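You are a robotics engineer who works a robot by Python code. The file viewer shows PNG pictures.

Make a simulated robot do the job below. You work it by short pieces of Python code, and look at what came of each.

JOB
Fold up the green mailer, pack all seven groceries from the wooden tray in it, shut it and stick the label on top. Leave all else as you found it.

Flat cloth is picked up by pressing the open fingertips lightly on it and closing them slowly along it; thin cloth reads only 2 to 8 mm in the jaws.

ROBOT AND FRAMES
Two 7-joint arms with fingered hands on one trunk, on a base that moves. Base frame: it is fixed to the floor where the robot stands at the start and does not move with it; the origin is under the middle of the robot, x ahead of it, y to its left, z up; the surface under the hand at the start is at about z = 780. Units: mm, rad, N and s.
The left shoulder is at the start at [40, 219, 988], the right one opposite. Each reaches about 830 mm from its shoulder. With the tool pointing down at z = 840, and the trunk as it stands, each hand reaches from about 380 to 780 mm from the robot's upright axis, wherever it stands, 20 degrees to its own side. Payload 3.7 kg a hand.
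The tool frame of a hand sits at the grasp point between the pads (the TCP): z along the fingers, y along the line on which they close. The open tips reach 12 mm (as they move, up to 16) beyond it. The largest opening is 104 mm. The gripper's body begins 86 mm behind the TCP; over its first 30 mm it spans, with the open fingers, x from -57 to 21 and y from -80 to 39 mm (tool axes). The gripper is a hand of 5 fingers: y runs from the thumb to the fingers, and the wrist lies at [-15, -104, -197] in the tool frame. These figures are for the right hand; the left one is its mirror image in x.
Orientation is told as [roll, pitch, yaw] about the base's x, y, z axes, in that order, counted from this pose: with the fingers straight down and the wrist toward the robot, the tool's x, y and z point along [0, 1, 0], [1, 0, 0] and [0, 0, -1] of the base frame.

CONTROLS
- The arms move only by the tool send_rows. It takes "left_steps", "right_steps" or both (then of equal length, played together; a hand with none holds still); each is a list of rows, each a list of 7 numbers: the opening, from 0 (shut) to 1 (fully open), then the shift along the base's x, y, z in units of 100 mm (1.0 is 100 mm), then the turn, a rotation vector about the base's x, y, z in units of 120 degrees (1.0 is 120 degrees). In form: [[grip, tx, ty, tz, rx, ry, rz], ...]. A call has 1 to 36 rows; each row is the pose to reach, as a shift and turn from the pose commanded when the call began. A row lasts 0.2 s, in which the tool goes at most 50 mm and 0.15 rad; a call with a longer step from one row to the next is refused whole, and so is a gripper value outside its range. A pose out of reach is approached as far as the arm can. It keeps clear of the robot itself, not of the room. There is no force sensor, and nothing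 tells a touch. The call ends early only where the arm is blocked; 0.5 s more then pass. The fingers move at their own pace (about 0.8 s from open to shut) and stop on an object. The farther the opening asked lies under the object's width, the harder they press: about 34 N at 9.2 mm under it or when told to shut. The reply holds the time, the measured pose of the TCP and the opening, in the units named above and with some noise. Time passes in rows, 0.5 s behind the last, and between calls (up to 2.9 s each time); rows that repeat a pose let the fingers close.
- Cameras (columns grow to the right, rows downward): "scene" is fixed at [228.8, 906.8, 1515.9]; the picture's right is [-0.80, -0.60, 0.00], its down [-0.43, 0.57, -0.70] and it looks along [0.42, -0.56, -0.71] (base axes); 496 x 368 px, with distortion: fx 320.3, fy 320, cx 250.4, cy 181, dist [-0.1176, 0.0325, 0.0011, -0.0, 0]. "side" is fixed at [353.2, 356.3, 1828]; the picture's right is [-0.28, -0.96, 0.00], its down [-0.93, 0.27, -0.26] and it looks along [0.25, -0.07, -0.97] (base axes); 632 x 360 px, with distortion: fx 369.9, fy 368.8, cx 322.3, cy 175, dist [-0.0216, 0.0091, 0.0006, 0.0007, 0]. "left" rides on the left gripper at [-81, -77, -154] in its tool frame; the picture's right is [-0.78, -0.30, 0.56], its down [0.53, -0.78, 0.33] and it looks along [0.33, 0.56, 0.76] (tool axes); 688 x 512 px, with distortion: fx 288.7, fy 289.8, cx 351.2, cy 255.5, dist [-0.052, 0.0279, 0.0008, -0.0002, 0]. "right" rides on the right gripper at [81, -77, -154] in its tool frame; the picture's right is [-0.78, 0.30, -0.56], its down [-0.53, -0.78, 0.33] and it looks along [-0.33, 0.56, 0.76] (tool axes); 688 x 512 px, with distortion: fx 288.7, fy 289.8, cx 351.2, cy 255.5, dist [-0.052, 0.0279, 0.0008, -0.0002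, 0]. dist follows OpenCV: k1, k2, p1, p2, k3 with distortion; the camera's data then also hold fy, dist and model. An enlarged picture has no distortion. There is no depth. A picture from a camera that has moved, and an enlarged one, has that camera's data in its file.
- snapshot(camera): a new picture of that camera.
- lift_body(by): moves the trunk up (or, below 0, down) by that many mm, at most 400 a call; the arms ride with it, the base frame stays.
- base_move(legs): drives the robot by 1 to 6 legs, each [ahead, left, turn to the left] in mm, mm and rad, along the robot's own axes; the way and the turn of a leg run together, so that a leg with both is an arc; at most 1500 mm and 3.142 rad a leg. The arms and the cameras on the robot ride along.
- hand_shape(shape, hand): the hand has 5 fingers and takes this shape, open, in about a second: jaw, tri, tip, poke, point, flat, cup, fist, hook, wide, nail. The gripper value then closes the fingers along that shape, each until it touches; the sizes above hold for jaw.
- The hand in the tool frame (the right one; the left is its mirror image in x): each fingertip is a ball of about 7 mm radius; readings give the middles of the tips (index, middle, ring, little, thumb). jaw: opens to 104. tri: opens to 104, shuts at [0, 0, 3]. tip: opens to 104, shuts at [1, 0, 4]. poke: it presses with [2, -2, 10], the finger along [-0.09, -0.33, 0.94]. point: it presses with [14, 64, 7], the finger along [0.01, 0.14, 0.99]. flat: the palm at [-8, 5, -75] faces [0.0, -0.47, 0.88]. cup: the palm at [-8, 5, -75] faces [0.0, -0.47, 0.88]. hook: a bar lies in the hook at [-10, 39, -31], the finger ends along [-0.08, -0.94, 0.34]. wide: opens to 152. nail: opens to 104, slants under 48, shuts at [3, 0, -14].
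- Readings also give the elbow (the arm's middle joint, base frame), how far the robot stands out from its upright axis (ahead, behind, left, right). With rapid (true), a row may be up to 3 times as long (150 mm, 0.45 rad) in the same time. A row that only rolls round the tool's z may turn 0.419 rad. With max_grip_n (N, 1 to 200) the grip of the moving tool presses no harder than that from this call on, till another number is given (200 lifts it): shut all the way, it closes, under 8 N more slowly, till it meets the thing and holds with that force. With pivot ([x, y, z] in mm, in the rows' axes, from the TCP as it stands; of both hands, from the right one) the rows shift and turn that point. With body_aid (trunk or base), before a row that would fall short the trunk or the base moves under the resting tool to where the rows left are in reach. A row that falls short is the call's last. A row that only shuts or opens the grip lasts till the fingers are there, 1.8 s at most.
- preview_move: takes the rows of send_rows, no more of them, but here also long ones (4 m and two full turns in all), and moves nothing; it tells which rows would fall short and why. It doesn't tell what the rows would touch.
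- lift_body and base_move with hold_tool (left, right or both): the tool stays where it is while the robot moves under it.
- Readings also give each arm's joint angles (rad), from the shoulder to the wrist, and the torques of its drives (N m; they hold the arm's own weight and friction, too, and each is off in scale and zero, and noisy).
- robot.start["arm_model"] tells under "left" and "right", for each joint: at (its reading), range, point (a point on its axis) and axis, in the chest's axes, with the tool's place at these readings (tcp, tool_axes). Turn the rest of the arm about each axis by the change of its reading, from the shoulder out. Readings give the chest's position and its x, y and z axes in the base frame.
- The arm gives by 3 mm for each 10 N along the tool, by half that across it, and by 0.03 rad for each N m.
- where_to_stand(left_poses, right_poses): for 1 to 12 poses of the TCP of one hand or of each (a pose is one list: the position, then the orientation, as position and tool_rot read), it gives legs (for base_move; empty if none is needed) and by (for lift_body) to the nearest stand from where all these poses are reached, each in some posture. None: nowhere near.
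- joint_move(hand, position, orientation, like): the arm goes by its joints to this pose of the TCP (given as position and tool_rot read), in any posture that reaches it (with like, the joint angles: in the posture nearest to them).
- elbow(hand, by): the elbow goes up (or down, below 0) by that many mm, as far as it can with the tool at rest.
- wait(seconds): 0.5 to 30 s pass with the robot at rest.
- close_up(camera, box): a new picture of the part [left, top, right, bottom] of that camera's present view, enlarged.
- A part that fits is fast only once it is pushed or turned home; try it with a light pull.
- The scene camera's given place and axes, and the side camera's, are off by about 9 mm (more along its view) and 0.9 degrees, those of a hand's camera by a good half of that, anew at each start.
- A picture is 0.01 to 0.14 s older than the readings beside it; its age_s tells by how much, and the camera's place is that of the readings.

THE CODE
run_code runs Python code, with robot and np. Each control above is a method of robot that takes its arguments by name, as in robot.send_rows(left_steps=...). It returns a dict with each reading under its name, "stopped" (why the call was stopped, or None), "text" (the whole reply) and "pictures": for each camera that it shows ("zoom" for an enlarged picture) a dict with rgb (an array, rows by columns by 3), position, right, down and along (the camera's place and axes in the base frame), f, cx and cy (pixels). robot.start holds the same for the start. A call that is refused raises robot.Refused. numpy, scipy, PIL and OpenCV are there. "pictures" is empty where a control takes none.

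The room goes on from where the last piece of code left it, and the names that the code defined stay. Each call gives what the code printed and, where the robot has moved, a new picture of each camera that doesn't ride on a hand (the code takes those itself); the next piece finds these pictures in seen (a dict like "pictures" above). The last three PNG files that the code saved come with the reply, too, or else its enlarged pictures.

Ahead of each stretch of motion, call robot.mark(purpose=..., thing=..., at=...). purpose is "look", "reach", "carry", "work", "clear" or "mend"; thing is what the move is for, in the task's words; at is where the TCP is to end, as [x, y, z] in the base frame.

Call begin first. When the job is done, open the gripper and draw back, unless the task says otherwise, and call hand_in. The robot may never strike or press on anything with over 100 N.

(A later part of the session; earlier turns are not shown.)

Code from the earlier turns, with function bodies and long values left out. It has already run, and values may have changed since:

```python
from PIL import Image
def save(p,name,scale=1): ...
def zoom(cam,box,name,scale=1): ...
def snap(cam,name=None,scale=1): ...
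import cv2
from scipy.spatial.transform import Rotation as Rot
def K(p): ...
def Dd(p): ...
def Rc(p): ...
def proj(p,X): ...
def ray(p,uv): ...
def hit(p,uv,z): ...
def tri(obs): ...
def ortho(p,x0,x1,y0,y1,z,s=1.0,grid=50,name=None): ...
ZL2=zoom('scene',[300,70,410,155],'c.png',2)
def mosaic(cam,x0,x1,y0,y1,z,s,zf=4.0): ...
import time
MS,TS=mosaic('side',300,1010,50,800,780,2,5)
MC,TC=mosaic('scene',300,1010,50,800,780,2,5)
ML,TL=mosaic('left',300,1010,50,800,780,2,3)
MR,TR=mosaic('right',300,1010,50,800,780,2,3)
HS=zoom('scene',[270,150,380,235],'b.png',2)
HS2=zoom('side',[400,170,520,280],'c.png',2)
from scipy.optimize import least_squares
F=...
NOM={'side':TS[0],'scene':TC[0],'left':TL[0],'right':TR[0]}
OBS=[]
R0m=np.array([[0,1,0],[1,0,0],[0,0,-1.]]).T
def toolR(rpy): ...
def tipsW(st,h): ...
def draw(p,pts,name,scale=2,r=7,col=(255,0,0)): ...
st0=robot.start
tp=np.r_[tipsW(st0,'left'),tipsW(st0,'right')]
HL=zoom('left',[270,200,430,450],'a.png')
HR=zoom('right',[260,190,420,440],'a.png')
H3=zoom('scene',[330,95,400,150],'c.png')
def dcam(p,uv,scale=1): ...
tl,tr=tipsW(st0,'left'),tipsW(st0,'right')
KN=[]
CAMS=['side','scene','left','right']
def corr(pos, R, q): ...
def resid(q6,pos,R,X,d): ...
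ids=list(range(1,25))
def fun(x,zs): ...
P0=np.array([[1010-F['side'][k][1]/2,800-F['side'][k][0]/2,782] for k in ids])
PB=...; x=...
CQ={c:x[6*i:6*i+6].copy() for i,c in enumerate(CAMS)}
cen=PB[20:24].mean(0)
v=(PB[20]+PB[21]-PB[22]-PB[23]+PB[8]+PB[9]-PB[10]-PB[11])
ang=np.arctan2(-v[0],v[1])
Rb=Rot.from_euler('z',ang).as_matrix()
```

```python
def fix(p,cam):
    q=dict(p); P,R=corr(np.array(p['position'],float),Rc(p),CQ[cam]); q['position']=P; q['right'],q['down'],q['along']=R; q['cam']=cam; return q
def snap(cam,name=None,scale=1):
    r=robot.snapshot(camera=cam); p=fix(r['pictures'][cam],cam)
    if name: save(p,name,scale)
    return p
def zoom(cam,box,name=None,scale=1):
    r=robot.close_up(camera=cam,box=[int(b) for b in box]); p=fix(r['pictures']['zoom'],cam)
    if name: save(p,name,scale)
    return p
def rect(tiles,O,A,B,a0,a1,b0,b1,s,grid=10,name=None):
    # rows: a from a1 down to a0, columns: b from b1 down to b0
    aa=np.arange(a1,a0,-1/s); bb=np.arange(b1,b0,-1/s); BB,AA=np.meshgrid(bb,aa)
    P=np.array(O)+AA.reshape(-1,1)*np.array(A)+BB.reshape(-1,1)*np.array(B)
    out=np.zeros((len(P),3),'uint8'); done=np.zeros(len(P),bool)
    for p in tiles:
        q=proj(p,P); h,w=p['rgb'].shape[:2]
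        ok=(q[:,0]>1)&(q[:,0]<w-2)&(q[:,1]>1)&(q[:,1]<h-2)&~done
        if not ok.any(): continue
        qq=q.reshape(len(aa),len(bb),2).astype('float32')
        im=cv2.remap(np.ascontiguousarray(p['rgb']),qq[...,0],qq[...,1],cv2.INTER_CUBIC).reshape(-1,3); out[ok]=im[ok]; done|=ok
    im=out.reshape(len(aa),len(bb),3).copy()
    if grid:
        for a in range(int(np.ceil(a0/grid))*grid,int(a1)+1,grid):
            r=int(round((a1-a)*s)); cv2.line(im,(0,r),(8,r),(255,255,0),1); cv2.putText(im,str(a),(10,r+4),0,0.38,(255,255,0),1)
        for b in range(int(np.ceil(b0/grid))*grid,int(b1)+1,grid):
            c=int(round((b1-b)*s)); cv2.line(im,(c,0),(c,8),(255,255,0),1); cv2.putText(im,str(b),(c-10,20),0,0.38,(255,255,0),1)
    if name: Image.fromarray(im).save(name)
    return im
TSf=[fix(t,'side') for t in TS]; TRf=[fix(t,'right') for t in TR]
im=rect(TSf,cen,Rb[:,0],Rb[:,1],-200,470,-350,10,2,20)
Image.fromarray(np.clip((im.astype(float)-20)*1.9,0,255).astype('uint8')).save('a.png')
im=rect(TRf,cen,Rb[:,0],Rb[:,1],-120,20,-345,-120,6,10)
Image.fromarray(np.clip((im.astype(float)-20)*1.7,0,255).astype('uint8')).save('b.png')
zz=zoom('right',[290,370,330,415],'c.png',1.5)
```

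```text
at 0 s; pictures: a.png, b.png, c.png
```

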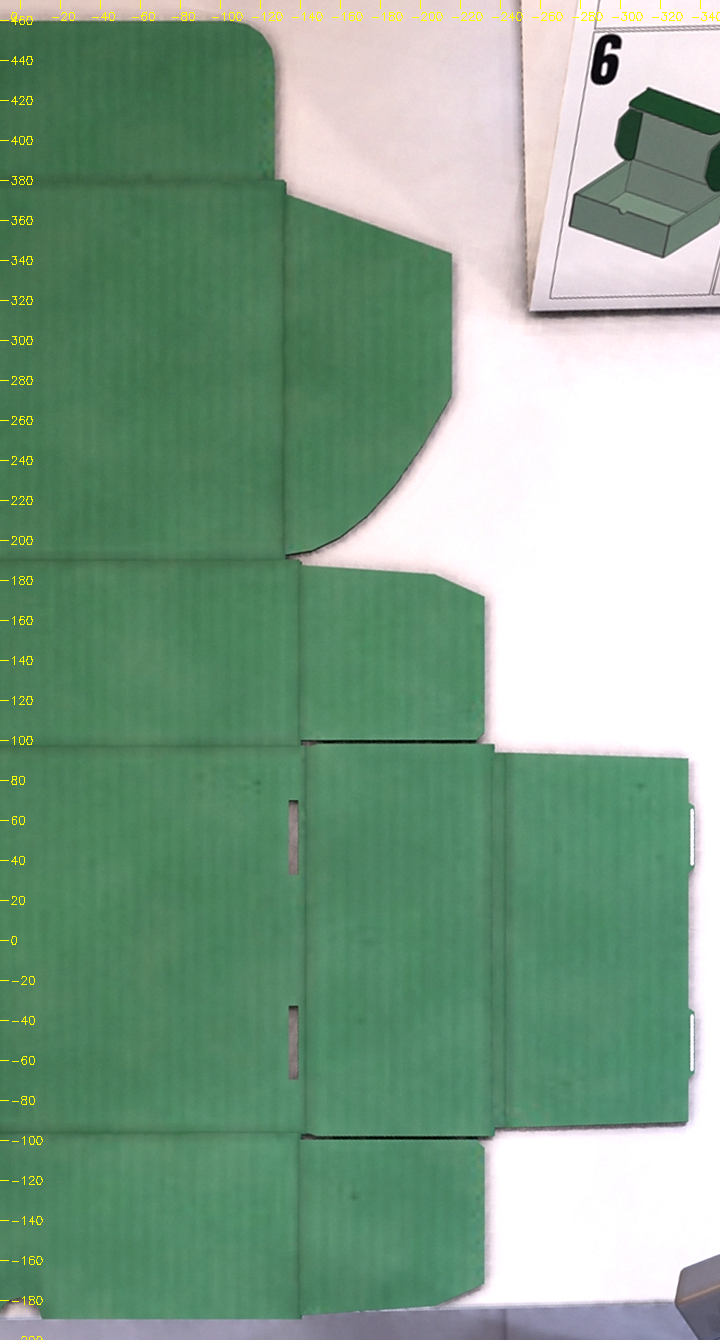

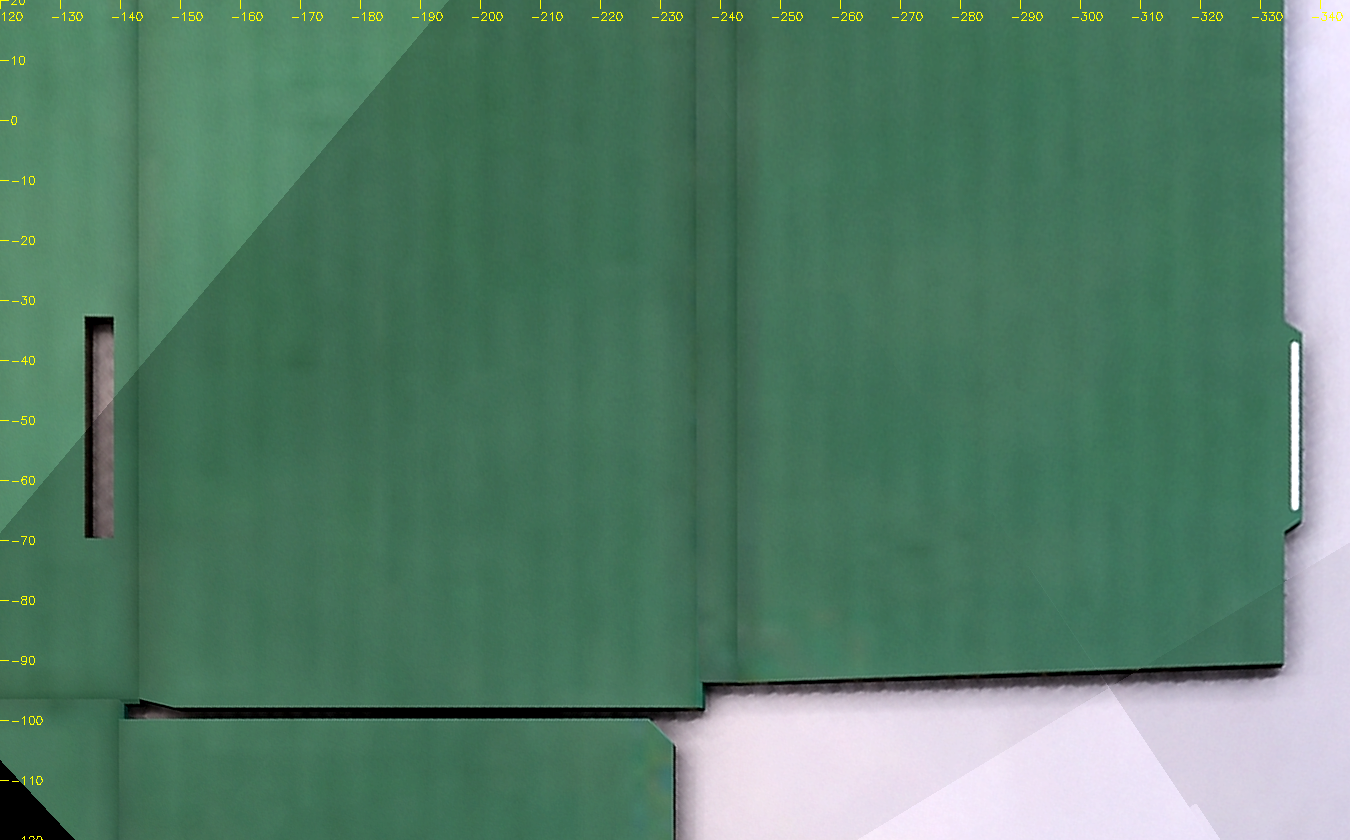

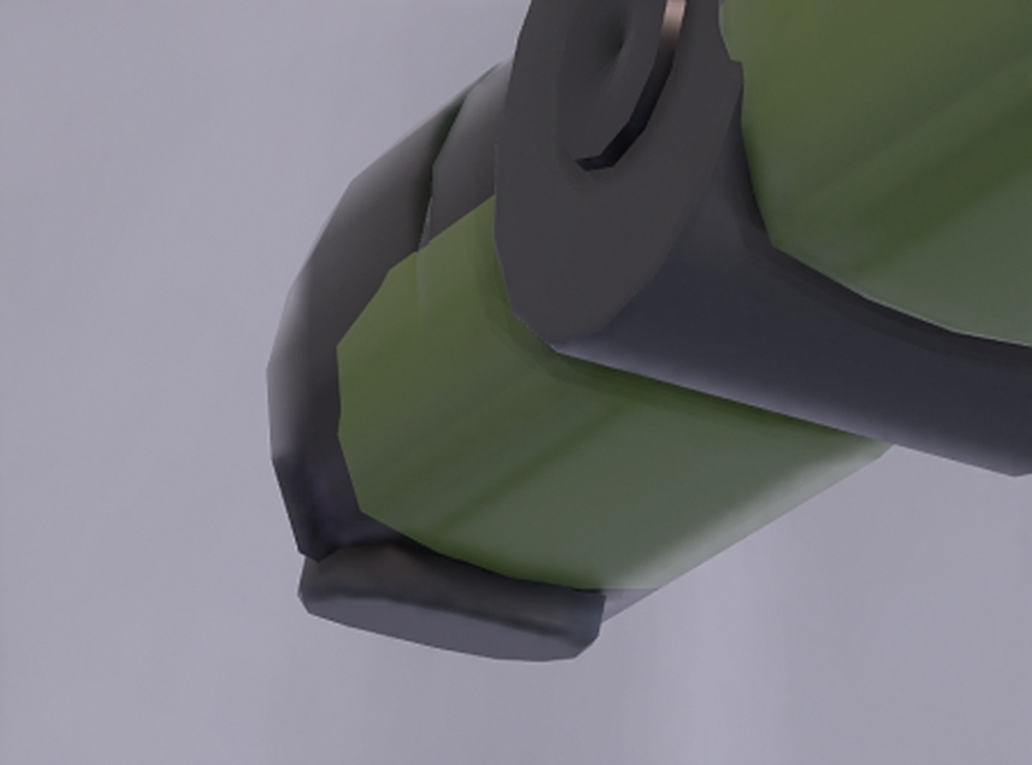

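```python
AM=robot.start['arm_model']
def rv(v): return Rot.from_rotvec(v).as_matrix()
def rodr(a,t):
    Kx=np.array([[0,-a[2],a[1]],[a[2],0,-a[0]],[-a[1],a[0],0]]); return np.eye(3)+np.sin(t)*Kx+(1-np.cos(t))*Kx@Kx
ARM={h:dict(at=np.array(m['at']),rg=np.array(m['range']),pt=np.array(m['point']),ax=np.array(m['axis'])/np.linalg.norm(m['axis'],axis=1,keepdims=True),tcp=np.array(m['tcp']),R=np.array(m['tool_axes']).T) for h,m in AM.items()}
def fk(h,q,chest):
    m=ARM[h]; R=chest[1].copy(); t=np.array(chest[0],float); pts=[];axs=[]
    for i in range(7):
        pts.append(R@m['pt'][i]+t); axs.append(R@m['ax'][i])
        Ri=rodr(m['ax'][i],q[i]-m['at'][i]); t=R@(m['pt'][i]-Ri@m['pt'][i])+t; R=R@Ri
    return R@m['tcp']+t,R@m['R'],np.array(pts),np.array(axs)
def jac(p,pts,axs): return np.r_[np.cross(axs,p-pts).T/300,axs.T]
def ik(h,P,R,chest,q0,it=80,qn=None):
    q=np.array(q0,float); rg=ARM[h]['rg']
    for _ in range(it):
        p,Rr,pts,axs=fk(h,q,chest); e=np.r_[(P-p)/300,Rot.from_matrix(R@Rr.T).as_rotvec()]
        J=jac(p,pts,axs); Jp=J.T@np.linalg.inv(J@J.T+1e-4*np.eye(6)); dq=Jp@e
        mid=rg.mean(1); hw=(rg[:,1]-rg[:,0])/2; g=-((q-mid)/hw)**5*0.3
        dq+=(np.eye(7)-Jp@J)@g
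        n=np.abs(dq).max(); dq*=min(1,0.3/max(n,1e-9)); q=np.clip(q+dq,rg[:,0]+0.03,rg[:,1]-0.03)
        if np.linalg.norm(e)<1e-4 and n<2e-3: break
    return q,np.linalg.norm(e[:3])*300,np.linalg.norm(e[3:]),pts
def chest_of(st): return (np.array(st['chest position']),np.array(st['chest axes']).T)
for h in('left','right'):
    p,R,pts,axs=fk(h,st0[h+'_joint angles'],chest_of(st0)); print(h,p.round(1),st0[h+'_position'],np.round((pts[4:]-p)@R,1))
S0=snap('side'); print('base front',hit(S0,[(440,269),(365,315)],300),hit(S0,[(440,269),(365,315)],150))
print('table corners',hit(S0,[(36,99),(47,358),(340,33),(536,203)],780))
C0=snap('scene','a.png',2.5); save(S0,'b.png',2.2)
```

```text
left [391.7 441.7 943.3] [393.4, 442.9, 939.3] [[  79.8 -243.9  -70.9]
 [  15.  -104.5 -197.3]
 [  15.   -71.3 -153.4]]
right [418.7  71.8 917.8] [419.9, 73.8, 916.8] [[-212.5  -79.8 -200.1]
 [ -15.  -104.5 -197.2]
 [ -14.9  -71.3 -153.3]]
base front [[ 240.04303325 -102.50192369  300.        ]
 [ 157.3043377   240.48170918  300.        ]] [[ 228.6629176  -147.53456773  150.        ]
 [ 137.8169208   229.05693891  150.        ]]
table corners [[1113.09374921 1077.3487976   780.        ]
 [ 346.02401559 1111.79568193  780.        ]
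 [1074.6925601    89.56318361  780.        ]
 [ 373.15932509 -292.38961807  780.        ]]
at 0 s; pictures: a.png, b.png
```

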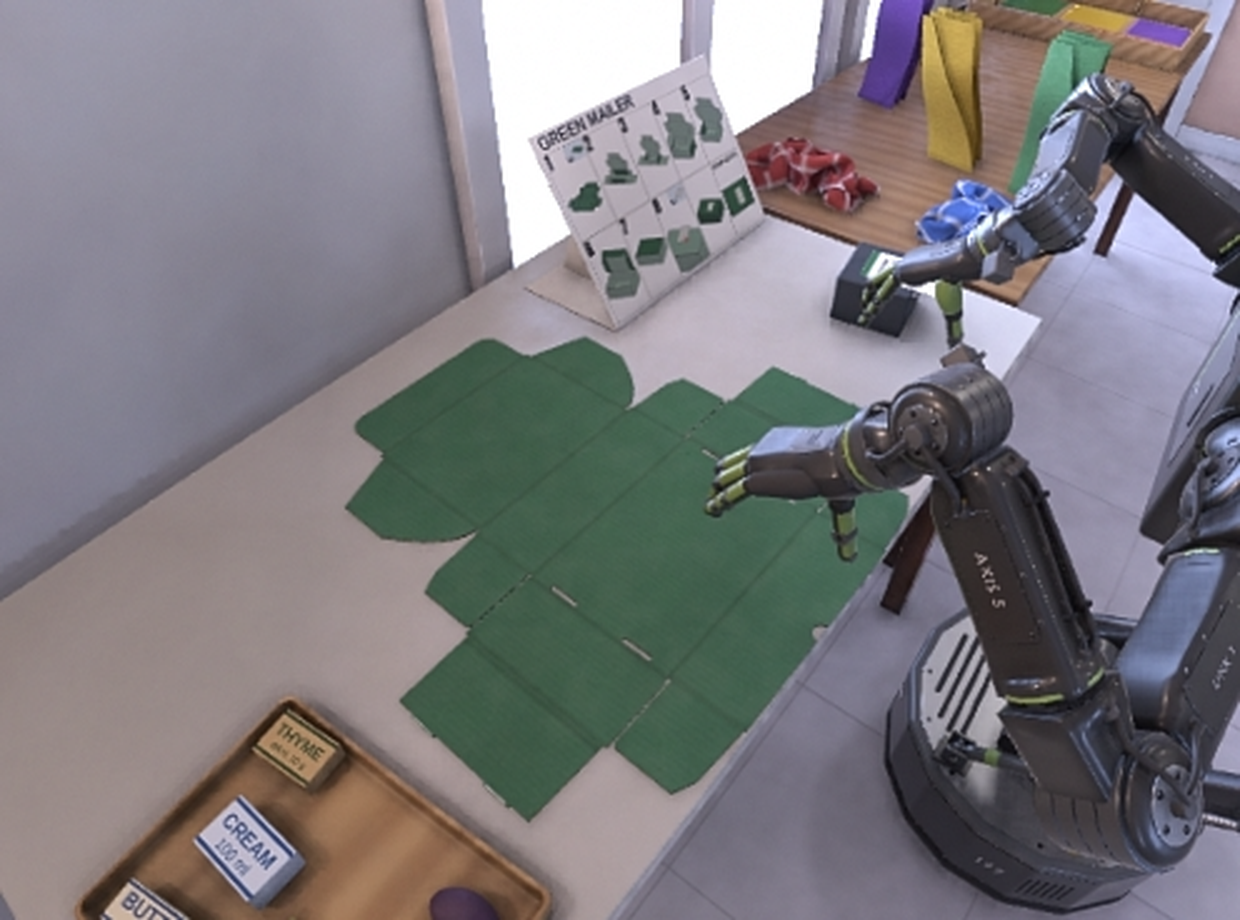

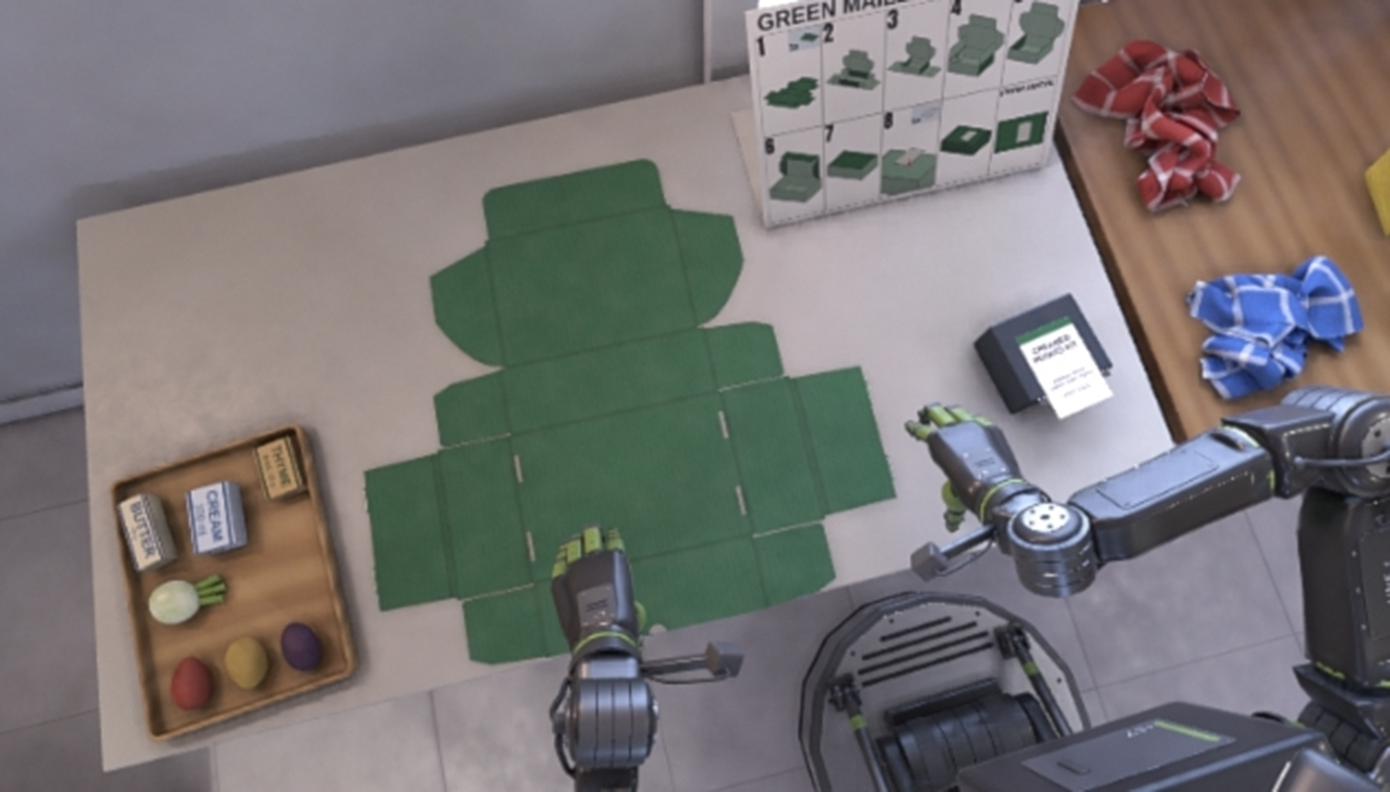

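```python
def px(uv,scale): return (np.array(uv,float)+0.5)/scale-0.5
def in_tool(p,uv,st,h,xp,scale=2):
    R=toolR(st[h+'_tool_rot']); o=(p['position']-np.array(st[h+'_position']))@R; d=ray(p,px(uv,scale))[0]@R
    return np.round(o+d*(xp-o[0])/d[0],0)
H3f=fix(H3,'scene');HRf=fix(HR,'right');HSf=fix(HS,'scene');HS2f=fix(HS2,'side');ZL2f=fix(ZL2,'scene')
def tt(st,h,obs):
    X,e=tri([(p,px(uv,s)) for p,uv,s in obs]); return np.round((X-np.array(st[h+'_position']))@toolR(st[h+'_tool_rot']),1),e
print('idx PIP face',tt(st0,'right',[(H3f,(302,360),2),(HRf,(831,99),2)]))
print('idx DIP face',tt(st0,'right',[(H3f,(250,428),2),(HRf,(768,134),2)]))
print('thumb IP face',tt(st0,'right',[(H3f,(704,556),2),(HRf,(588,740),2)]))
print('idx MCP',in_tool(H3f,(405,215),st0,'right',14))
print('mid PIP',in_tool(H3f,(262,277),st0,'right',-1),'mid DIP',in_tool(H3f,(230,375),st0,'right',-3))
print('thumb MCP',in_tool(H3f,(703,420),st0,'right',0),'base',in_tool(H3f,(683,250),st0,'right',0),'edges',in_tool(H3f,(610,300),st0,'right',0),in_tool(H3f,(757,300),st0,'right',0))
print('palm low',in_tool(H3f,(495,274),st0,'right',12),in_tool(H3f,(820,240),st0,'right',8),'back',in_tool(H3f,(510,68),st0,'right',-35),in_tool(H3f,(700,25),st0,'right',-30))
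print('plate screws',tt(st0,'right',[(H3f,(605,84),2),(HS2f,(494,240),2)]),tt(st0,'right',[(H3f,(743,43),2),(HS2f,(539,301),2)]))
print('camera body',tt(st0,'right',[(ZL2f,(866,325),2),(HS2f,(386,550),2)]))
print('wrist disc',in_tool(HS2f,(729,421),st0,'right',-22))
```

```text
idx PIP face (array([ 16.4,  44.2, -36.2]), array([0.2, 0.2]))
idx DIP face (array([ 13.9,  52.9, -11.8]), array([0.2, 0.2]))
thumb IP face (array([ 10.7, -53.4, -19.7]), array([0.1, 0.1]))
idx MCP [ 14.  31. -79.]
mid PIP [ -1.  63. -42.] mid DIP [ -3.  66. -12.]
thumb MCP [  0. -42. -46.] base [  0. -26. -84.] edges [  0. -14. -67.] [  0. -44. -78.]
palm low [ 12.   8. -71.] [   8.  -54. -102.] back [-35.  30. -92.] [ -30.   -9. -119.]
plate screws (array([  -1.1,    0.4, -115.3]), array([0., 0.])) (array([  -1.8,  -24.2, -133.4]), array([0., 0.]))
camera body (array([  84. ,  -84.5, -170.8]), array([0.3, 0.3]))
wrist disc [ -22.  -77. -193.]
at 0 s; pictures: none, as the robot has not moved
```

```python
r=robot.preview_move(right_steps=[[1,0,0,0,0,0,0],[1,0.1,0,0,0,0,0]]); print({k:v for k,v in r.items() if k!='pictures'})
r=robot.snapshot(camera='left'); print({k:v for k,v in r.items() if k!='pictures'})
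def RR(roll=0,pitch=0,yaw=0): return toolR(np.radians([roll,pitch,yaw]))
def B(u,v,z=782.4): 
    X=cen+Rb@np.array([u,v,0.]); X[2]=z; return X
ya=np.degrees(ang)
poses=[('R front start','right',(-190,-90,768),(0,0,ya+0)),('R front start yaw30','right',(-190,-90,768),(0,-10,ya+30)),
('R front end','right',(-45,-90,850),(0,0,ya)),('R lid flap','right',(200,-160,785),(0,0,ya+45)),('R lid flap 70','right',(200,-160,785),(0,0,ya+70)),
('R side start','right',(-40,-310,785),(0,0,ya+90)),('R side end','right',(-40,-140,830),(0,0,ya+90)),('R side top','right',(-40,-170,990),(0,0,ya+90)),
('L hold','left',(10,70,788),(0,0,ya)),('L hold yaw','left',(-40,70,788),(0,0,ya-90)),('L side start','left',(-40,310,785),(0,0,ya-90))]
for bx,bz in((0,0),(0,120),(-40,120),(40,120),(0,200)):
    print('base',bx,bz); ch=(np.array([bx,445,988+bz]),np.eye(3))
    for n,h,uvz,rpy in poses:
        q,ep,er,pts=ik(h,B(*uvz),RR(*rpy),ch,st0[h+'_joint angles'],150)
        print('  %-20s'%n,np.round(q,2),round(ep,1),round(er,2),'elbow',pts[3].round(0))
```

```text
{'stopped': None, 'text': 'every row is in reach\nright fingertips at the last pose, as now bent (base frame): [[487.0, 79.0, 914.0], [488.0, 62.0, 913.0], [488.0, 45.0, 917.0], [486.0, 30.0, 936.0], [370.0, 73.0, 915.0]]', 'every row is in reach': '', 'right fingertips at the last pose, as now bent (base frame)': [[487.0, 79.0, 914.0], [488.0, 62.0, 913.0], [488.0, 45.0, 917.0], [486.0, 30.0, 936.0], [370.0, 73.0, 915.0]]}
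{'stopped': None, 'text': 'taken', 'taken': ''}
base 0 0
  R front start        [ 1.86  0.59 -1.96  2.48 -2.2   1.55 -1.05] 27.2 0.08 elbow [ 304.   62. 1059.]
  R front start yaw30  [ 1.3   1.02 -1.55  2.48 -2.6   1.32 -1.86] 78.8 0.2 elbow [215. -37. 940.]
  R front end          [ 1.89  0.68 -1.74  2.06 -1.98  1.41 -1.65] 0.0 0.0 elbow [ 286.   40. 1067.]
  R lid flap           [ 1.57  0.08 -1.17  0.06 -1.47  1.15 -2.97] 36.5 0.99 elbow [355. 185. 983.]
  R lid flap 70        [ 1.62 -0.01 -1.13  0.18 -1.46  1.42 -2.97] 224.9 1.07 elbow [ 357.  233. 1007.]
  R side start         [ 1.01  0.86 -0.57  1.27 -1.47  1.77 -2.97] 52.2 1.36 elbow [232.  -9. 887.]
  R side end           [ 1.15  0.67 -0.76  1.56 -1.48  1.61 -2.97] 34.3 0.89 elbow [280.  36. 897.]
  R side top           [ 1.5   0.6  -0.68  1.34 -1.36  1.91 -2.97] 30.9 0.8 elbow [308.  53. 985.]
  L hold               [ 1.52  0.45 -1.52  1.73  0.92 -1.39  1.26] 0.0 0.0 elbow [334. 781. 975.]
  L hold yaw           [ 1.29  0.51 -1.15  1.48  1.73 -1.34 -0.74] 0.0 0.0 elbow [317. 800. 917.]
  L side start         [ 1.29  0.9  -1.11  1.26  1.96 -1.56 -1.28] 0.0 0.0 elbow [245. 899. 939.]
base 0 120
  R front start        [ 1.44  0.57 -2.11  2.41 -2.69  1.58 -1.04] 0.0 0.0 elbow [ 312.   67. 1063.]
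  R front start yaw30  [ 0.4   0.91 -1.1   2.47 -2.83  1.19 -2.2 ] 42.6 0.2 elbow [128. -16. 919.]
  R front end          [ 1.61  0.67 -1.84  2.06 -2.32  1.33 -1.52] 0.0 0.0 elbow [ 301.   43. 1114.]
  R lid flap           [ 1.38  0.08 -1.15  0.2  -1.49  1.06 -2.97] 154.7 0.93 elbow [ 351.  205. 1051.]
  R lid flap 70        [ 1.39  0.07 -1.12  0.36 -1.44  1.29 -2.89] 223.7 1.36 elbow [ 354.  262. 1083.]
  R side start         [ 0.87  0.8  -0.66  1.09 -1.51  1.57 -2.97] 61.3 1.6 elbow [226.   6. 972.]
  R side end           [ 0.99  0.7  -0.9   1.5  -1.53  1.38 -2.97] 41.0 1.07 elbow [257.  31. 979.]
  R side top           [ 1.2   0.69 -0.68  1.52 -1.44  1.73 -2.97] 34.6 0.9 elbow [ 281.   31. 1032.]
  L hold               [ 1.09  0.41 -1.33  1.65  0.55 -1.35  1.16] 0.0 0.0 elbow [306. 769. 974.]
  L hold yaw           [ 1.03  0.46 -1.1   1.4   1.55 -1.25 -0.9 ] 0.0 0.0 elbow [294. 787. 966.]
  L side start         [ 1.    0.82 -0.97  1.17  1.8  -1.46 -1.44] 0.0 0.0 elbow [238. 882. 994.]
base -40 120
  R front start        [ 1.42  0.62 -2.01  2.3  -2.65  1.49 -1.18] 0.0 0.0 elbow [ 264.   54. 1059.]
  R front start yaw30  [ 0.6   0.91 -1.21  2.35 -2.83  1.12 -2.16] 21.4 0.1 elbow [123. -15. 939.]
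  R front end          [ 1.61  0.63 -1.82  1.9  -2.28  1.25 -1.62] 0.0 0.0 elbow [ 268.   53. 1114.]
  R lid flap           [ 1.38  0.04 -1.2   0.36 -1.47  1.08 -2.87] 234.5 1.0 elbow [ 311.  275. 1076.]
  R lid flap 70        [ 1.35  0.12 -1.14  0.06 -1.4   1.24 -2.97] 130.0 1.51 elbow [ 301.  163. 1029.]
  R side start         [ 1.11  0.63 -0.82  0.66 -1.51  1.57 -2.97] 68.9 1.8 elbow [ 242.   48. 1001.]
  R side end           [ 1.08  0.59 -0.92  1.26 -1.53  1.41 -2.97] 45.6 1.19 elbow [245.  60. 989.]
  R side top           [ 1.31  0.61 -0.78  1.28 -1.46  1.71 -2.97] 39.6 1.03 elbow [ 262.   53. 1053.]
  L hold               [ 1.09  0.34 -1.26  1.47  0.56 -1.29  1.04] 0.0 0.0 elbow [273. 750. 973.]
  L hold yaw           [ 1.08  0.36 -1.07  1.16  1.57 -1.29 -1.03] 0.0 0.0 elbow [270. 758. 974.]
  L side start         [ 1.09  0.67 -0.99  0.89  1.77 -1.51 -1.55] 0.0 0.0 elbow [ 234.  846. 1000.]
base 40 120
  R front start        [ 1.49  0.46 -2.24  2.48 -2.7   1.67 -0.84] 8.5 0.02 elbow [ 368.   97. 1072.]
  R front start yaw30  [ 0.48  0.97 -1.33  2.48 -2.83  1.28 -2.02] 72.4 0.38 elbow [173. -28. 937.]
  R front end          [ 1.62  0.69 -1.86  2.2  -2.35  1.4  -1.42] 0.0 0.0 elbow [ 336.   37. 1116.]
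  R lid flap           [ 1.26  0.38 -1.2   0.59 -1.55  0.94 -2.97] 32.9 0.86 elbow [ 369.  124. 1023.]
  R lid flap 70        [ 1.47 -0.04 -1.06  0.06 -1.45  1.31 -2.97] 166.0 1.34 elbow [ 394.  221. 1067.]
  R side start         [ 0.67  0.89 -0.51  1.35 -1.51  1.57 -2.97] 57.5 1.5 elbow [223. -16. 956.]
  R side end           [ 0.91  0.8  -0.88  1.71 -1.53  1.34 -2.97] 37.3 0.97 elbow [270.   7. 976.]
  R side top           [ 1.1   0.75 -0.57  1.72 -1.43  1.75 -2.97] 30.3 0.79 elbow [ 301.   16. 1013.]
  L hold               [ 1.09  0.46 -1.39  1.81  0.53 -1.42  1.27] 0.0 0.0 elbow [342. 784. 977.]
  L hold yaw           [ 0.98  0.54 -1.12  1.59  1.52 -1.21 -0.78] 0.0 0.0 elbow [318. 810. 960.]
  L side start         [ 0.89  0.93 -0.93  1.39  1.81 -1.41 -1.36] 0.0 0.0 elbow [244. 907. 992.]
base 0 200
  R front start        [ 1.26  0.54 -2.19  2.22 -2.83  1.49 -1.01] 13.4 0.06 elbow [ 303.   76. 1090.]
  R front start yaw30  [-0.07  0.71 -0.75  2.27 -2.83  0.98 -2.53] 58.7 0.3 elbow [ 37.  28. 937.]
  R front end          [ 1.41  0.64 -1.87  1.97 -2.53  1.26 -1.47] 0.0 0.0 elbow [ 301.   50. 1140.]
  R lid flap           [ 1.29  0.02 -1.14  0.36 -1.49  1.03 -2.91] 274.1 1.06 elbow [ 347.  285. 1135.]
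  R lid flap 70        [ 1.28  0.04 -1.09  0.13 -1.38  1.21 -2.97] 200.3 1.47 elbow [ 340.  195. 1089.]
  R side start         [ 0.89  0.67 -0.75  0.75 -1.53  1.46 -2.97] 71.1 1.86 elbow [ 248.   38. 1036.]
  R side end           [ 0.91  0.66 -0.98  1.37 -1.55  1.24 -2.97] 46.8 1.22 elbow [ 251.   42. 1036.]
  R side top           [ 1.06  0.73 -0.74  1.54 -1.49  1.58 -2.97] 38.6 1.01 elbow [ 261.   23. 1080.]
  L hold               [ 0.78  0.31 -1.1   1.51  0.29 -1.26  0.98] 0.0 0.0 elbow [261. 742. 976.]
  L hold yaw           [ 0.87  0.38 -1.04  1.25  1.45 -1.19 -1.06] 0.0 0.0 elbow [ 276.  765. 1003.]
  L side start         [ 0.86  0.7  -0.87  0.99  1.69 -1.41 -1.59] 0.0 0.0 elbow [ 239.  854. 1033.]
at 0 s; pictures: scene, side
```

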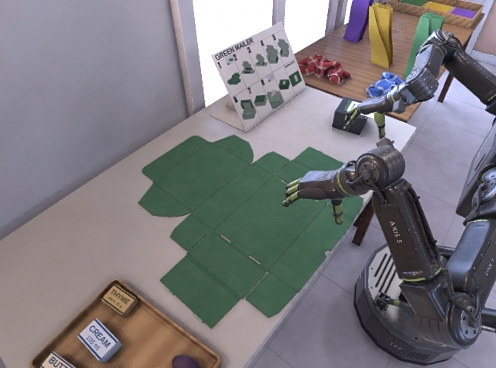

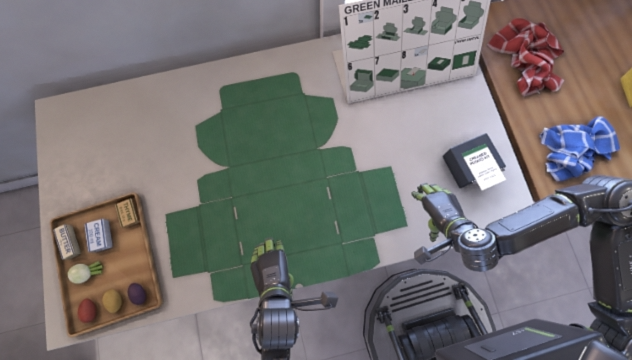

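```python
from scipy.spatial.transform import Slerp
ST=dict(st0); CMD={}; GR={'left':1.0,'right':1.0}; LOG=[]
def upd(r):
    for k,v in r.items():
        if k not in('pictures','text'): ST[k]=v
    LOG.append({k:v for k,v in r.items() if k!='pictures'})
    if r.get('stopped'): print('STOPPED:',r['stopped'])
    return r
def meas(h): return np.array(ST[h+'_position'],float),toolR(ST[h+'_tool_rot'])
def rpy(R): return Rot.from_matrix(R@R0m.T).as_euler('xyz')
def ptips(h,row):
    r=robot.preview_move(**{h+'_steps':[row]}); return np.array(r[[k for k in r if 'fingertips at the last' in k][0]])
def cmdpos(h,n=3):
    rs=np.random.RandomState(1); est=[]
    for i in range(n):
        d=rs.uniform(-1,1,3); a=ptips(h,[GR[h],*(d/100),0,0,0])-d
        A=[];b=[]
        for w in ([0,0,1.2],[0,0,-1.2],[1.0,0,0],[0,1.0,0]):
            d=rs.uniform(-1,1,3); c=ptips(h,[GR[h],*(d/100),*(np.array(w)/(2*np.pi/3))])-d; M=rv(w)
            for j in range(5): A.append(np.eye(3)-M); b.append(c[j]-M@a[j])
        est.append(np.linalg.lstsq(np.vstack(A),np.concatenate(b),rcond=None)[0])
    return np.mean(est,0)
t=time.time()
for h in('left','right'): print(h,cmdpos(h),ST[h+'_position'])
print(time.time()-t)
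def sync(h,rot=True):
    CMD[h]=(cmdpos(h),meas(h)[1] if rot else CMD[h][1])
def torows(h,path):
    P0,R0=CMD[h]; return [[float(np.clip(g,0,1)),*map(float,(np.array(P)-P0)/100),*map(float,Rot.from_matrix(R@R0.T).as_rotvec()/(2*np.pi/3))] for P,R,g in path]
def seg(a,b,step=40,astep=0.12,n=None):
    (P0,R0,g0),(P1,R1,g1)=a,b; w=Rot.from_matrix(R1@R0.T).as_rotvec(); P0=np.array(P0,float);P1=np.array(P1,float)
    if n is None: n=int(max(1,np.ceil(np.linalg.norm(P1-P0)/step),np.ceil(np.linalg.norm(w)/astep)))
    return [(P0+(P1-P0)*s,rv(w*s)@R0,g0+(g1-g0)*s) for s in np.arange(1,n+1)/n]
def cur(h): return (CMD[h][0],CMD[h][1],GR[h])
def via(h,wps,step=40,astep=0.12,start=None):
    a=start or cur(h); out=[]
    for w in wps:
        out+=seg(a,w[:3],w[3] if len(w)>3 else step,astep); a=w[:3]
    return out
def flow(h,wps,step=40,astep=0.12,start=None,rad=30,n=None):
    # a path with rounded corners, evenly paced, eased at both ends
    pts=[start or cur(h)]+[w[:3] for w in wps]; dense=[pts[0]]
    for a,b in zip(pts[:-1],pts[1:]): dense+=seg(a,b,2,0.006)
    P=np.array([d[0] for d in dense],float); g=np.array([d[2] for d in dense]); R0=dense[0][1]
    Q=Rot.from_matrix(np.array([d[1] for d in dense])).as_quat()
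    for i in range(1,len(Q)):
        if Q[i]@Q[i-1]<0: Q[i]*=-1
    X=np.c_[P,Q,g]; k=min(int(rad/2),len(X)-1)
    if k>0:
        Xp=np.r_[2*X[0]-X[k:0:-1],X,2*X[-1]-X[-2:-k-2:-1]]; ker=np.ones(2*k+1)/(2*k+1)
        X=np.array([np.convolve(Xp[:,j],ker,'valid') for j in range(8)]).T
    Rs=Rot.from_quat(X[:,3:7]); ds=np.maximum(np.linalg.norm(np.diff(X[:,:3],axis=0),axis=1)/step,(Rs[1:]*Rs[:-1].inv()).magnitude()/astep)+1e-9
    s=np.r_[0,np.cumsum(ds)]
    if n is None: n=int(np.ceil(s[-1]))+1
    w=np.ones(n); 
    if n>2: w[0]=0.6; w[-1]=0.4
    ss=np.cumsum(w)/w.sum()*s[-1]; Y=np.array([np.interp(ss,s,X[:,j]) for j in range(8)]).T
    return [(y[:3],Rot.from_quat(y[3:7]).as_matrix(),y[7]) for y in Y]
def pad(L,R):
    n=max(len(L),len(R)); return L+[L[-1]]*(n-len(L)),R+[R[-1]]*(n-len(R))
def prev(left=None,right=None):
    if left and right: left,right=pad(left,right)
    kw={}
    for h,p in(('left',left),('right',right)):
        if p:
            k=int(np.ceil(len(p)/36)); p=p[::-1][::k][::-1]; kw[h+'_steps']=torows(h,p)
    t=robot.preview_move(**kw)['text']; t='\n'.join(l for l in t.split('\n') if 'fingertips at the last' not in l); print(t); return t.startswith('every row is in reach')
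def status(hs=('left','right')):
    for h in hs:
        P,R=meas(h); print(h,'meas',P.round(1),'meas-cmd',(P-CMD[h][0]).round(1),'rot err',Rot.from_matrix(R@CMD[h][1].T).as_rotvec().round(3),'w',ST[h+'_grip_width'],'q',np.round(ST[h+'_joint angles'],2),'elbow',ST[h+'_elbow'])
def go(left=None,right=None,quiet=False,**kw):
    if left and right: left,right=pad(left,right)
    n=len(left or right); nc=int(np.ceil(n/36)); m=int(np.ceil(n/nc))
    for i in range(0,n,m):
        a={h+'_steps':torows(h,p[i:i+m]) for h,p in(('left',left),('right',right)) if p}
        r=upd(robot.send_rows(**a,**kw))
        for h,p in(('left',left),('right',right)):
            if p: w=p[i:i+m][-1]; CMD[h]=(np.array(w[0],float),w[1]); GR[h]=float(np.clip(w[2],0,1))
        extra=[l for l in r['text'].split('\n') if not any(l.startswith(k) for k in('time','left_','right_','trunk travel','robot x','stands out','chest'))]
        if extra: print('|'.join(extra))
        if r.get('stopped'):
            for h,p in(('left',left),('right',right)):
                if p: sync(h)
            status(); raise RuntimeError('stopped')
    if not quiet: status([h for h,p in(('left',left),('right',right)) if p])
    return r
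def mark(purpose,thing,at): robot.mark(purpose=purpose,thing=thing,at=[float(round(a,1)) for a in at])
ch=(np.array([-70,445,1108.]),np.eye(3))
for n,h,uvz,e in poses+[('R pre','right',(-240,-100,860),(0,0,ya)),('R low','right',(-190,-100,765),(0,0,ya))]:
    q,ep,er,pts=ik(h,B(uvz[0]-35,*uvz[1:]),RR(*e),ch,st0['left_joint angles'],150); print('  %-20s'%n,np.round(q,2),round(ep,1),round(er,2),'elbow',pts[3].round(0))
```

```text
left [392.04493375 442.28550319 941.92878208] [393.4, 442.9, 939.3]
right [419.12174767  72.897004   917.09368016] [419.9, 73.8, 916.8]
2.2822182178497314
  R front start        [ 0.88  0.68 -1.45  2.31  0.31 -1.69  1.55] 0.0 0.0 elbow [170.  40. 944.]
  R front start yaw30  [ 0.17  0.71 -0.73  2.36  0.23 -1.21  0.59] 0.0 0.0 elbow [ 26.  29. 864.]
  R front end          [ 1.33  0.64 -1.48  1.92  0.74 -1.44  1.37] 0.0 0.0 elbow [ 228.   49. 1046.]
  R lid flap           [ 1.33  0.09 -0.88  0.06  1.4  -0.98 -0.99] 66.4 0.06 elbow [ 270.  176. 1017.]
  R lid flap 70        [ 1.24  0.22 -0.8   0.38  1.34 -1.29 -1.24] 98.2 0.09 elbow [ 281.  202. 1049.]
  R side start         [ 0.94  0.9  -0.89  1.16  1.8  -1.45 -1.42] 0.0 0.0 elbow [147. -14. 993.]
  R side end           [ 1.07  0.7  -1.02  1.42  1.68 -1.32 -0.96] 0.0 0.0 elbow [196.  32. 995.]
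  R side top           [ 1.46  0.79 -1.13  1.41  1.93 -1.5  -0.86] 0.0 0.0 elbow [ 205.   11. 1091.]
  L hold               [ 1.09  0.35 -1.27  1.49  0.56 -1.3   1.05] 0.0 0.0 elbow [241. 754. 972.]
  L hold yaw           [ 1.07  0.38 -1.08  1.2   1.57 -1.28 -1.02] 0.0 0.0 elbow [238. 764. 973.]
  L side start         [ 1.08  0.69 -0.99  0.92  1.77 -1.51 -1.54] 0.0 0.0 elbow [ 200.  852. 1000.]
  R pre                [ 1.58  0.64 -1.85  2.48  0.76 -1.73  2.04] 38.7 0.12 elbow [ 235.   50. 1105.]
  R low                [ 0.82  0.71 -1.39  2.32  0.28 -1.67  1.5 ] 0.0 0.0 elbow [156.  31. 937.]
at 0 s; pictures: scene, side
```

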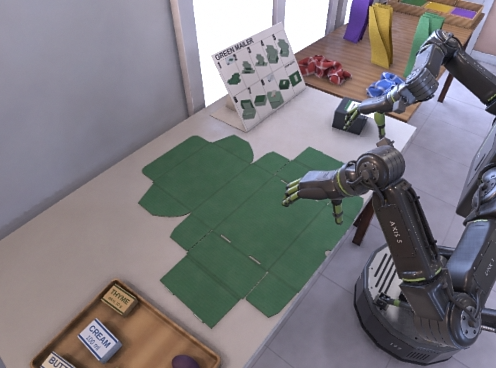

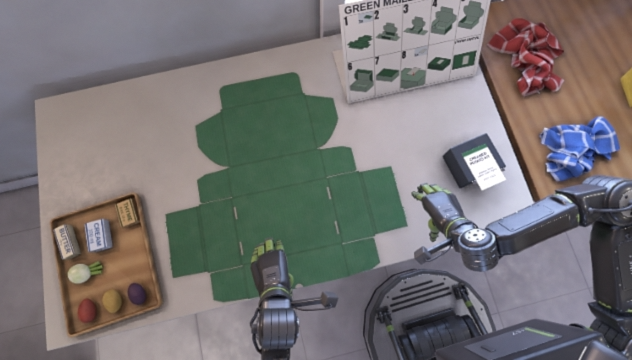

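```python
mark('reach','green mailer',[350,519,1037])
r=upd(robot.lift_body(by=120)); print(r['text'])
r=upd(robot.base_move(legs=[[-68,444,0]])); print(r['text'])
sync('left');sync('right'); status()
```

```text
time: 2.0
left_position: [392.4, 442.4, 1060.1]
left_tool_rot: [-0.005, 0.002, 0.001]
left_grip_width: 103.4
left_shape: jaw
left_fingertips: [[-5.5, 58.0, 3.2], [11.6, 59.3, 4.2], [28.5, 60.0, 0.0], [43.6, 56.7, -18.9], [-0.5, -58.9, 2.1]]
left_joint angles: [0.389, 1.403, 0.29, 1.957, 1.433, -1.66, 0.335]
left_joint torques: [6.52, 10.51, 5.99, 0.42, -0.16, 0.69, 0.07]
left_elbow: [75.8, 529.4, 1071.4]
right_position: [420.2, 75.3, 1035.2]
right_tool_rot: [-0.002, 0.002, 0.0]
right_grip_width: 103.7
right_shape: jaw
right_fingertips: [[6.4, 57.5, 2.9], [-11.6, 59.3, 4.6], [-28.4, 59.2, 0.1], [-42.5, 56.7, -19.0], [-0.1, -59.2, 2.1]]
right_joint angles: [1.965, 0.117, -1.534, 1.808, -1.812, 1.635, -1.463]
right_joint torques: [13.98, 2.39, 5.88, -2.07, -0.71, 0.02, 0.03]
right_elbow: [333.9, -237.3, 1231.0]
trunk travel left (down, up): [-345.0, 126.0]
robot x, y, heading: [-2.0, 1.1, -0.001]
stands out: [496.0, 377.0, 602.0, 287.0]
chest position: [1.1, 1.2, 1107.0]
chest axes: [[1.0, 0.0, -0.0013], [0.0, 1.0, -0.0025], [0.0013, 0.0025, 1.0]]
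time: 5.5
left_position: [325.2, 886.7, 1060.2]
left_tool_rot: [-0.005, 0.002, -0.001]
left_grip_width: 103.4
left_shape: jaw
left_fingertips: [[-5.5, 58.0, 3.2], [11.6, 59.3, 4.2], [28.5, 60.0, 0.0], [43.6, 56.7, -18.9], [-0.5, -58.9, 2.1]]
left_joint angles: [0.391, 1.405, 0.288, 1.955, 1.433, -1.658, 0.335]
left_joint torques: [6.67, 10.97, 5.66, 0.34, -0.19, 0.73, 0.03]
left_elbow: [8.5, 974.9, 1069.9]
right_position: [352.1, 517.9, 1036.2]
right_tool_rot: [-0.003, 0.003, -0.003]
right_grip_width: 103.7
right_shape: jaw
right_fingertips: [[6.4, 57.5, 2.9], [-11.6, 59.3, 4.6], [-28.4, 59.2, 0.1], [-42.5, 56.7, -19.0], [-0.1, -59.2, 2.1]]
right_joint angles: [1.967, 0.115, -1.532, 1.806, -1.81, 1.637, -1.464]
right_joint torques: [13.74, 2.32, 5.79, -1.83, -0.84, -0.05, 0.08]
right_elbow: [261.4, 208.2, 1230.5]
trunk travel left (down, up): [-344.0, 127.0]
robot x, y, heading: [-67.9, 441.9, -0.002]
stands out: [496.0, 377.0, 602.0, 286.0]
chest position: [-65.2, 447.8, 1106.2]
chest axes: [[1.0, -0.0031, -0.0011], [0.0031, 1.0, -0.0031], [0.0011, 0.0031, 1.0]]
left meas [ 325.2  886.7 1060.2] meas-cmd [-0.7  1.6 -1.2] rot err [0. 0. 0.] w 103.4 q [ 0.39  1.4   0.29  1.96  1.43 -1.66  0.34] elbow [8.5, 974.9, 1069.9]
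right meas [ 352.1  517.9 1036.2] meas-cmd [ 0.6  1.7 -0.9] rot err [0. 0. 0.] w 103.7 q [ 1.97  0.12 -1.53  1.81 -1.81  1.64 -1.46] elbow [261.4, 208.2, 1230.5]
at 6 s; pictures: scene, side
```

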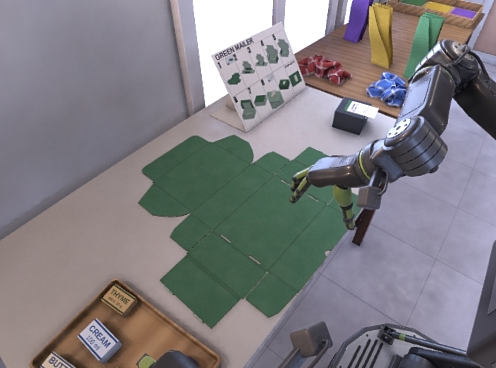

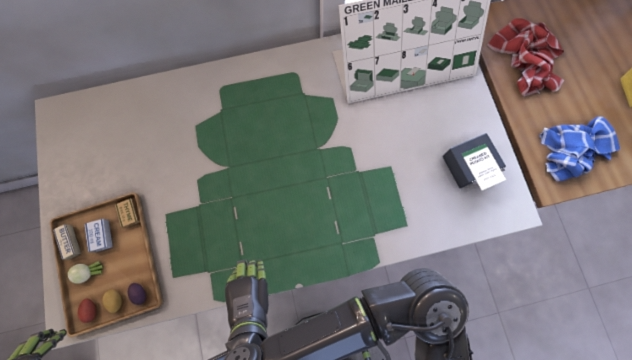

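```python
st1=dict(ST)
LB_c=zoom('scene',[315,80,398,142],'a.png',2)
LB_s=zoom('side',[425,125,530,195])
L1=snap('left','b.png',2); R1=snap('right','c.png',2)
TR_s=zoom('side',[35,185,185,345]); TR_c=zoom('scene',[25,265,225,368])
```

```text
at 6 s; pictures: a.png, b.png, c.png
```

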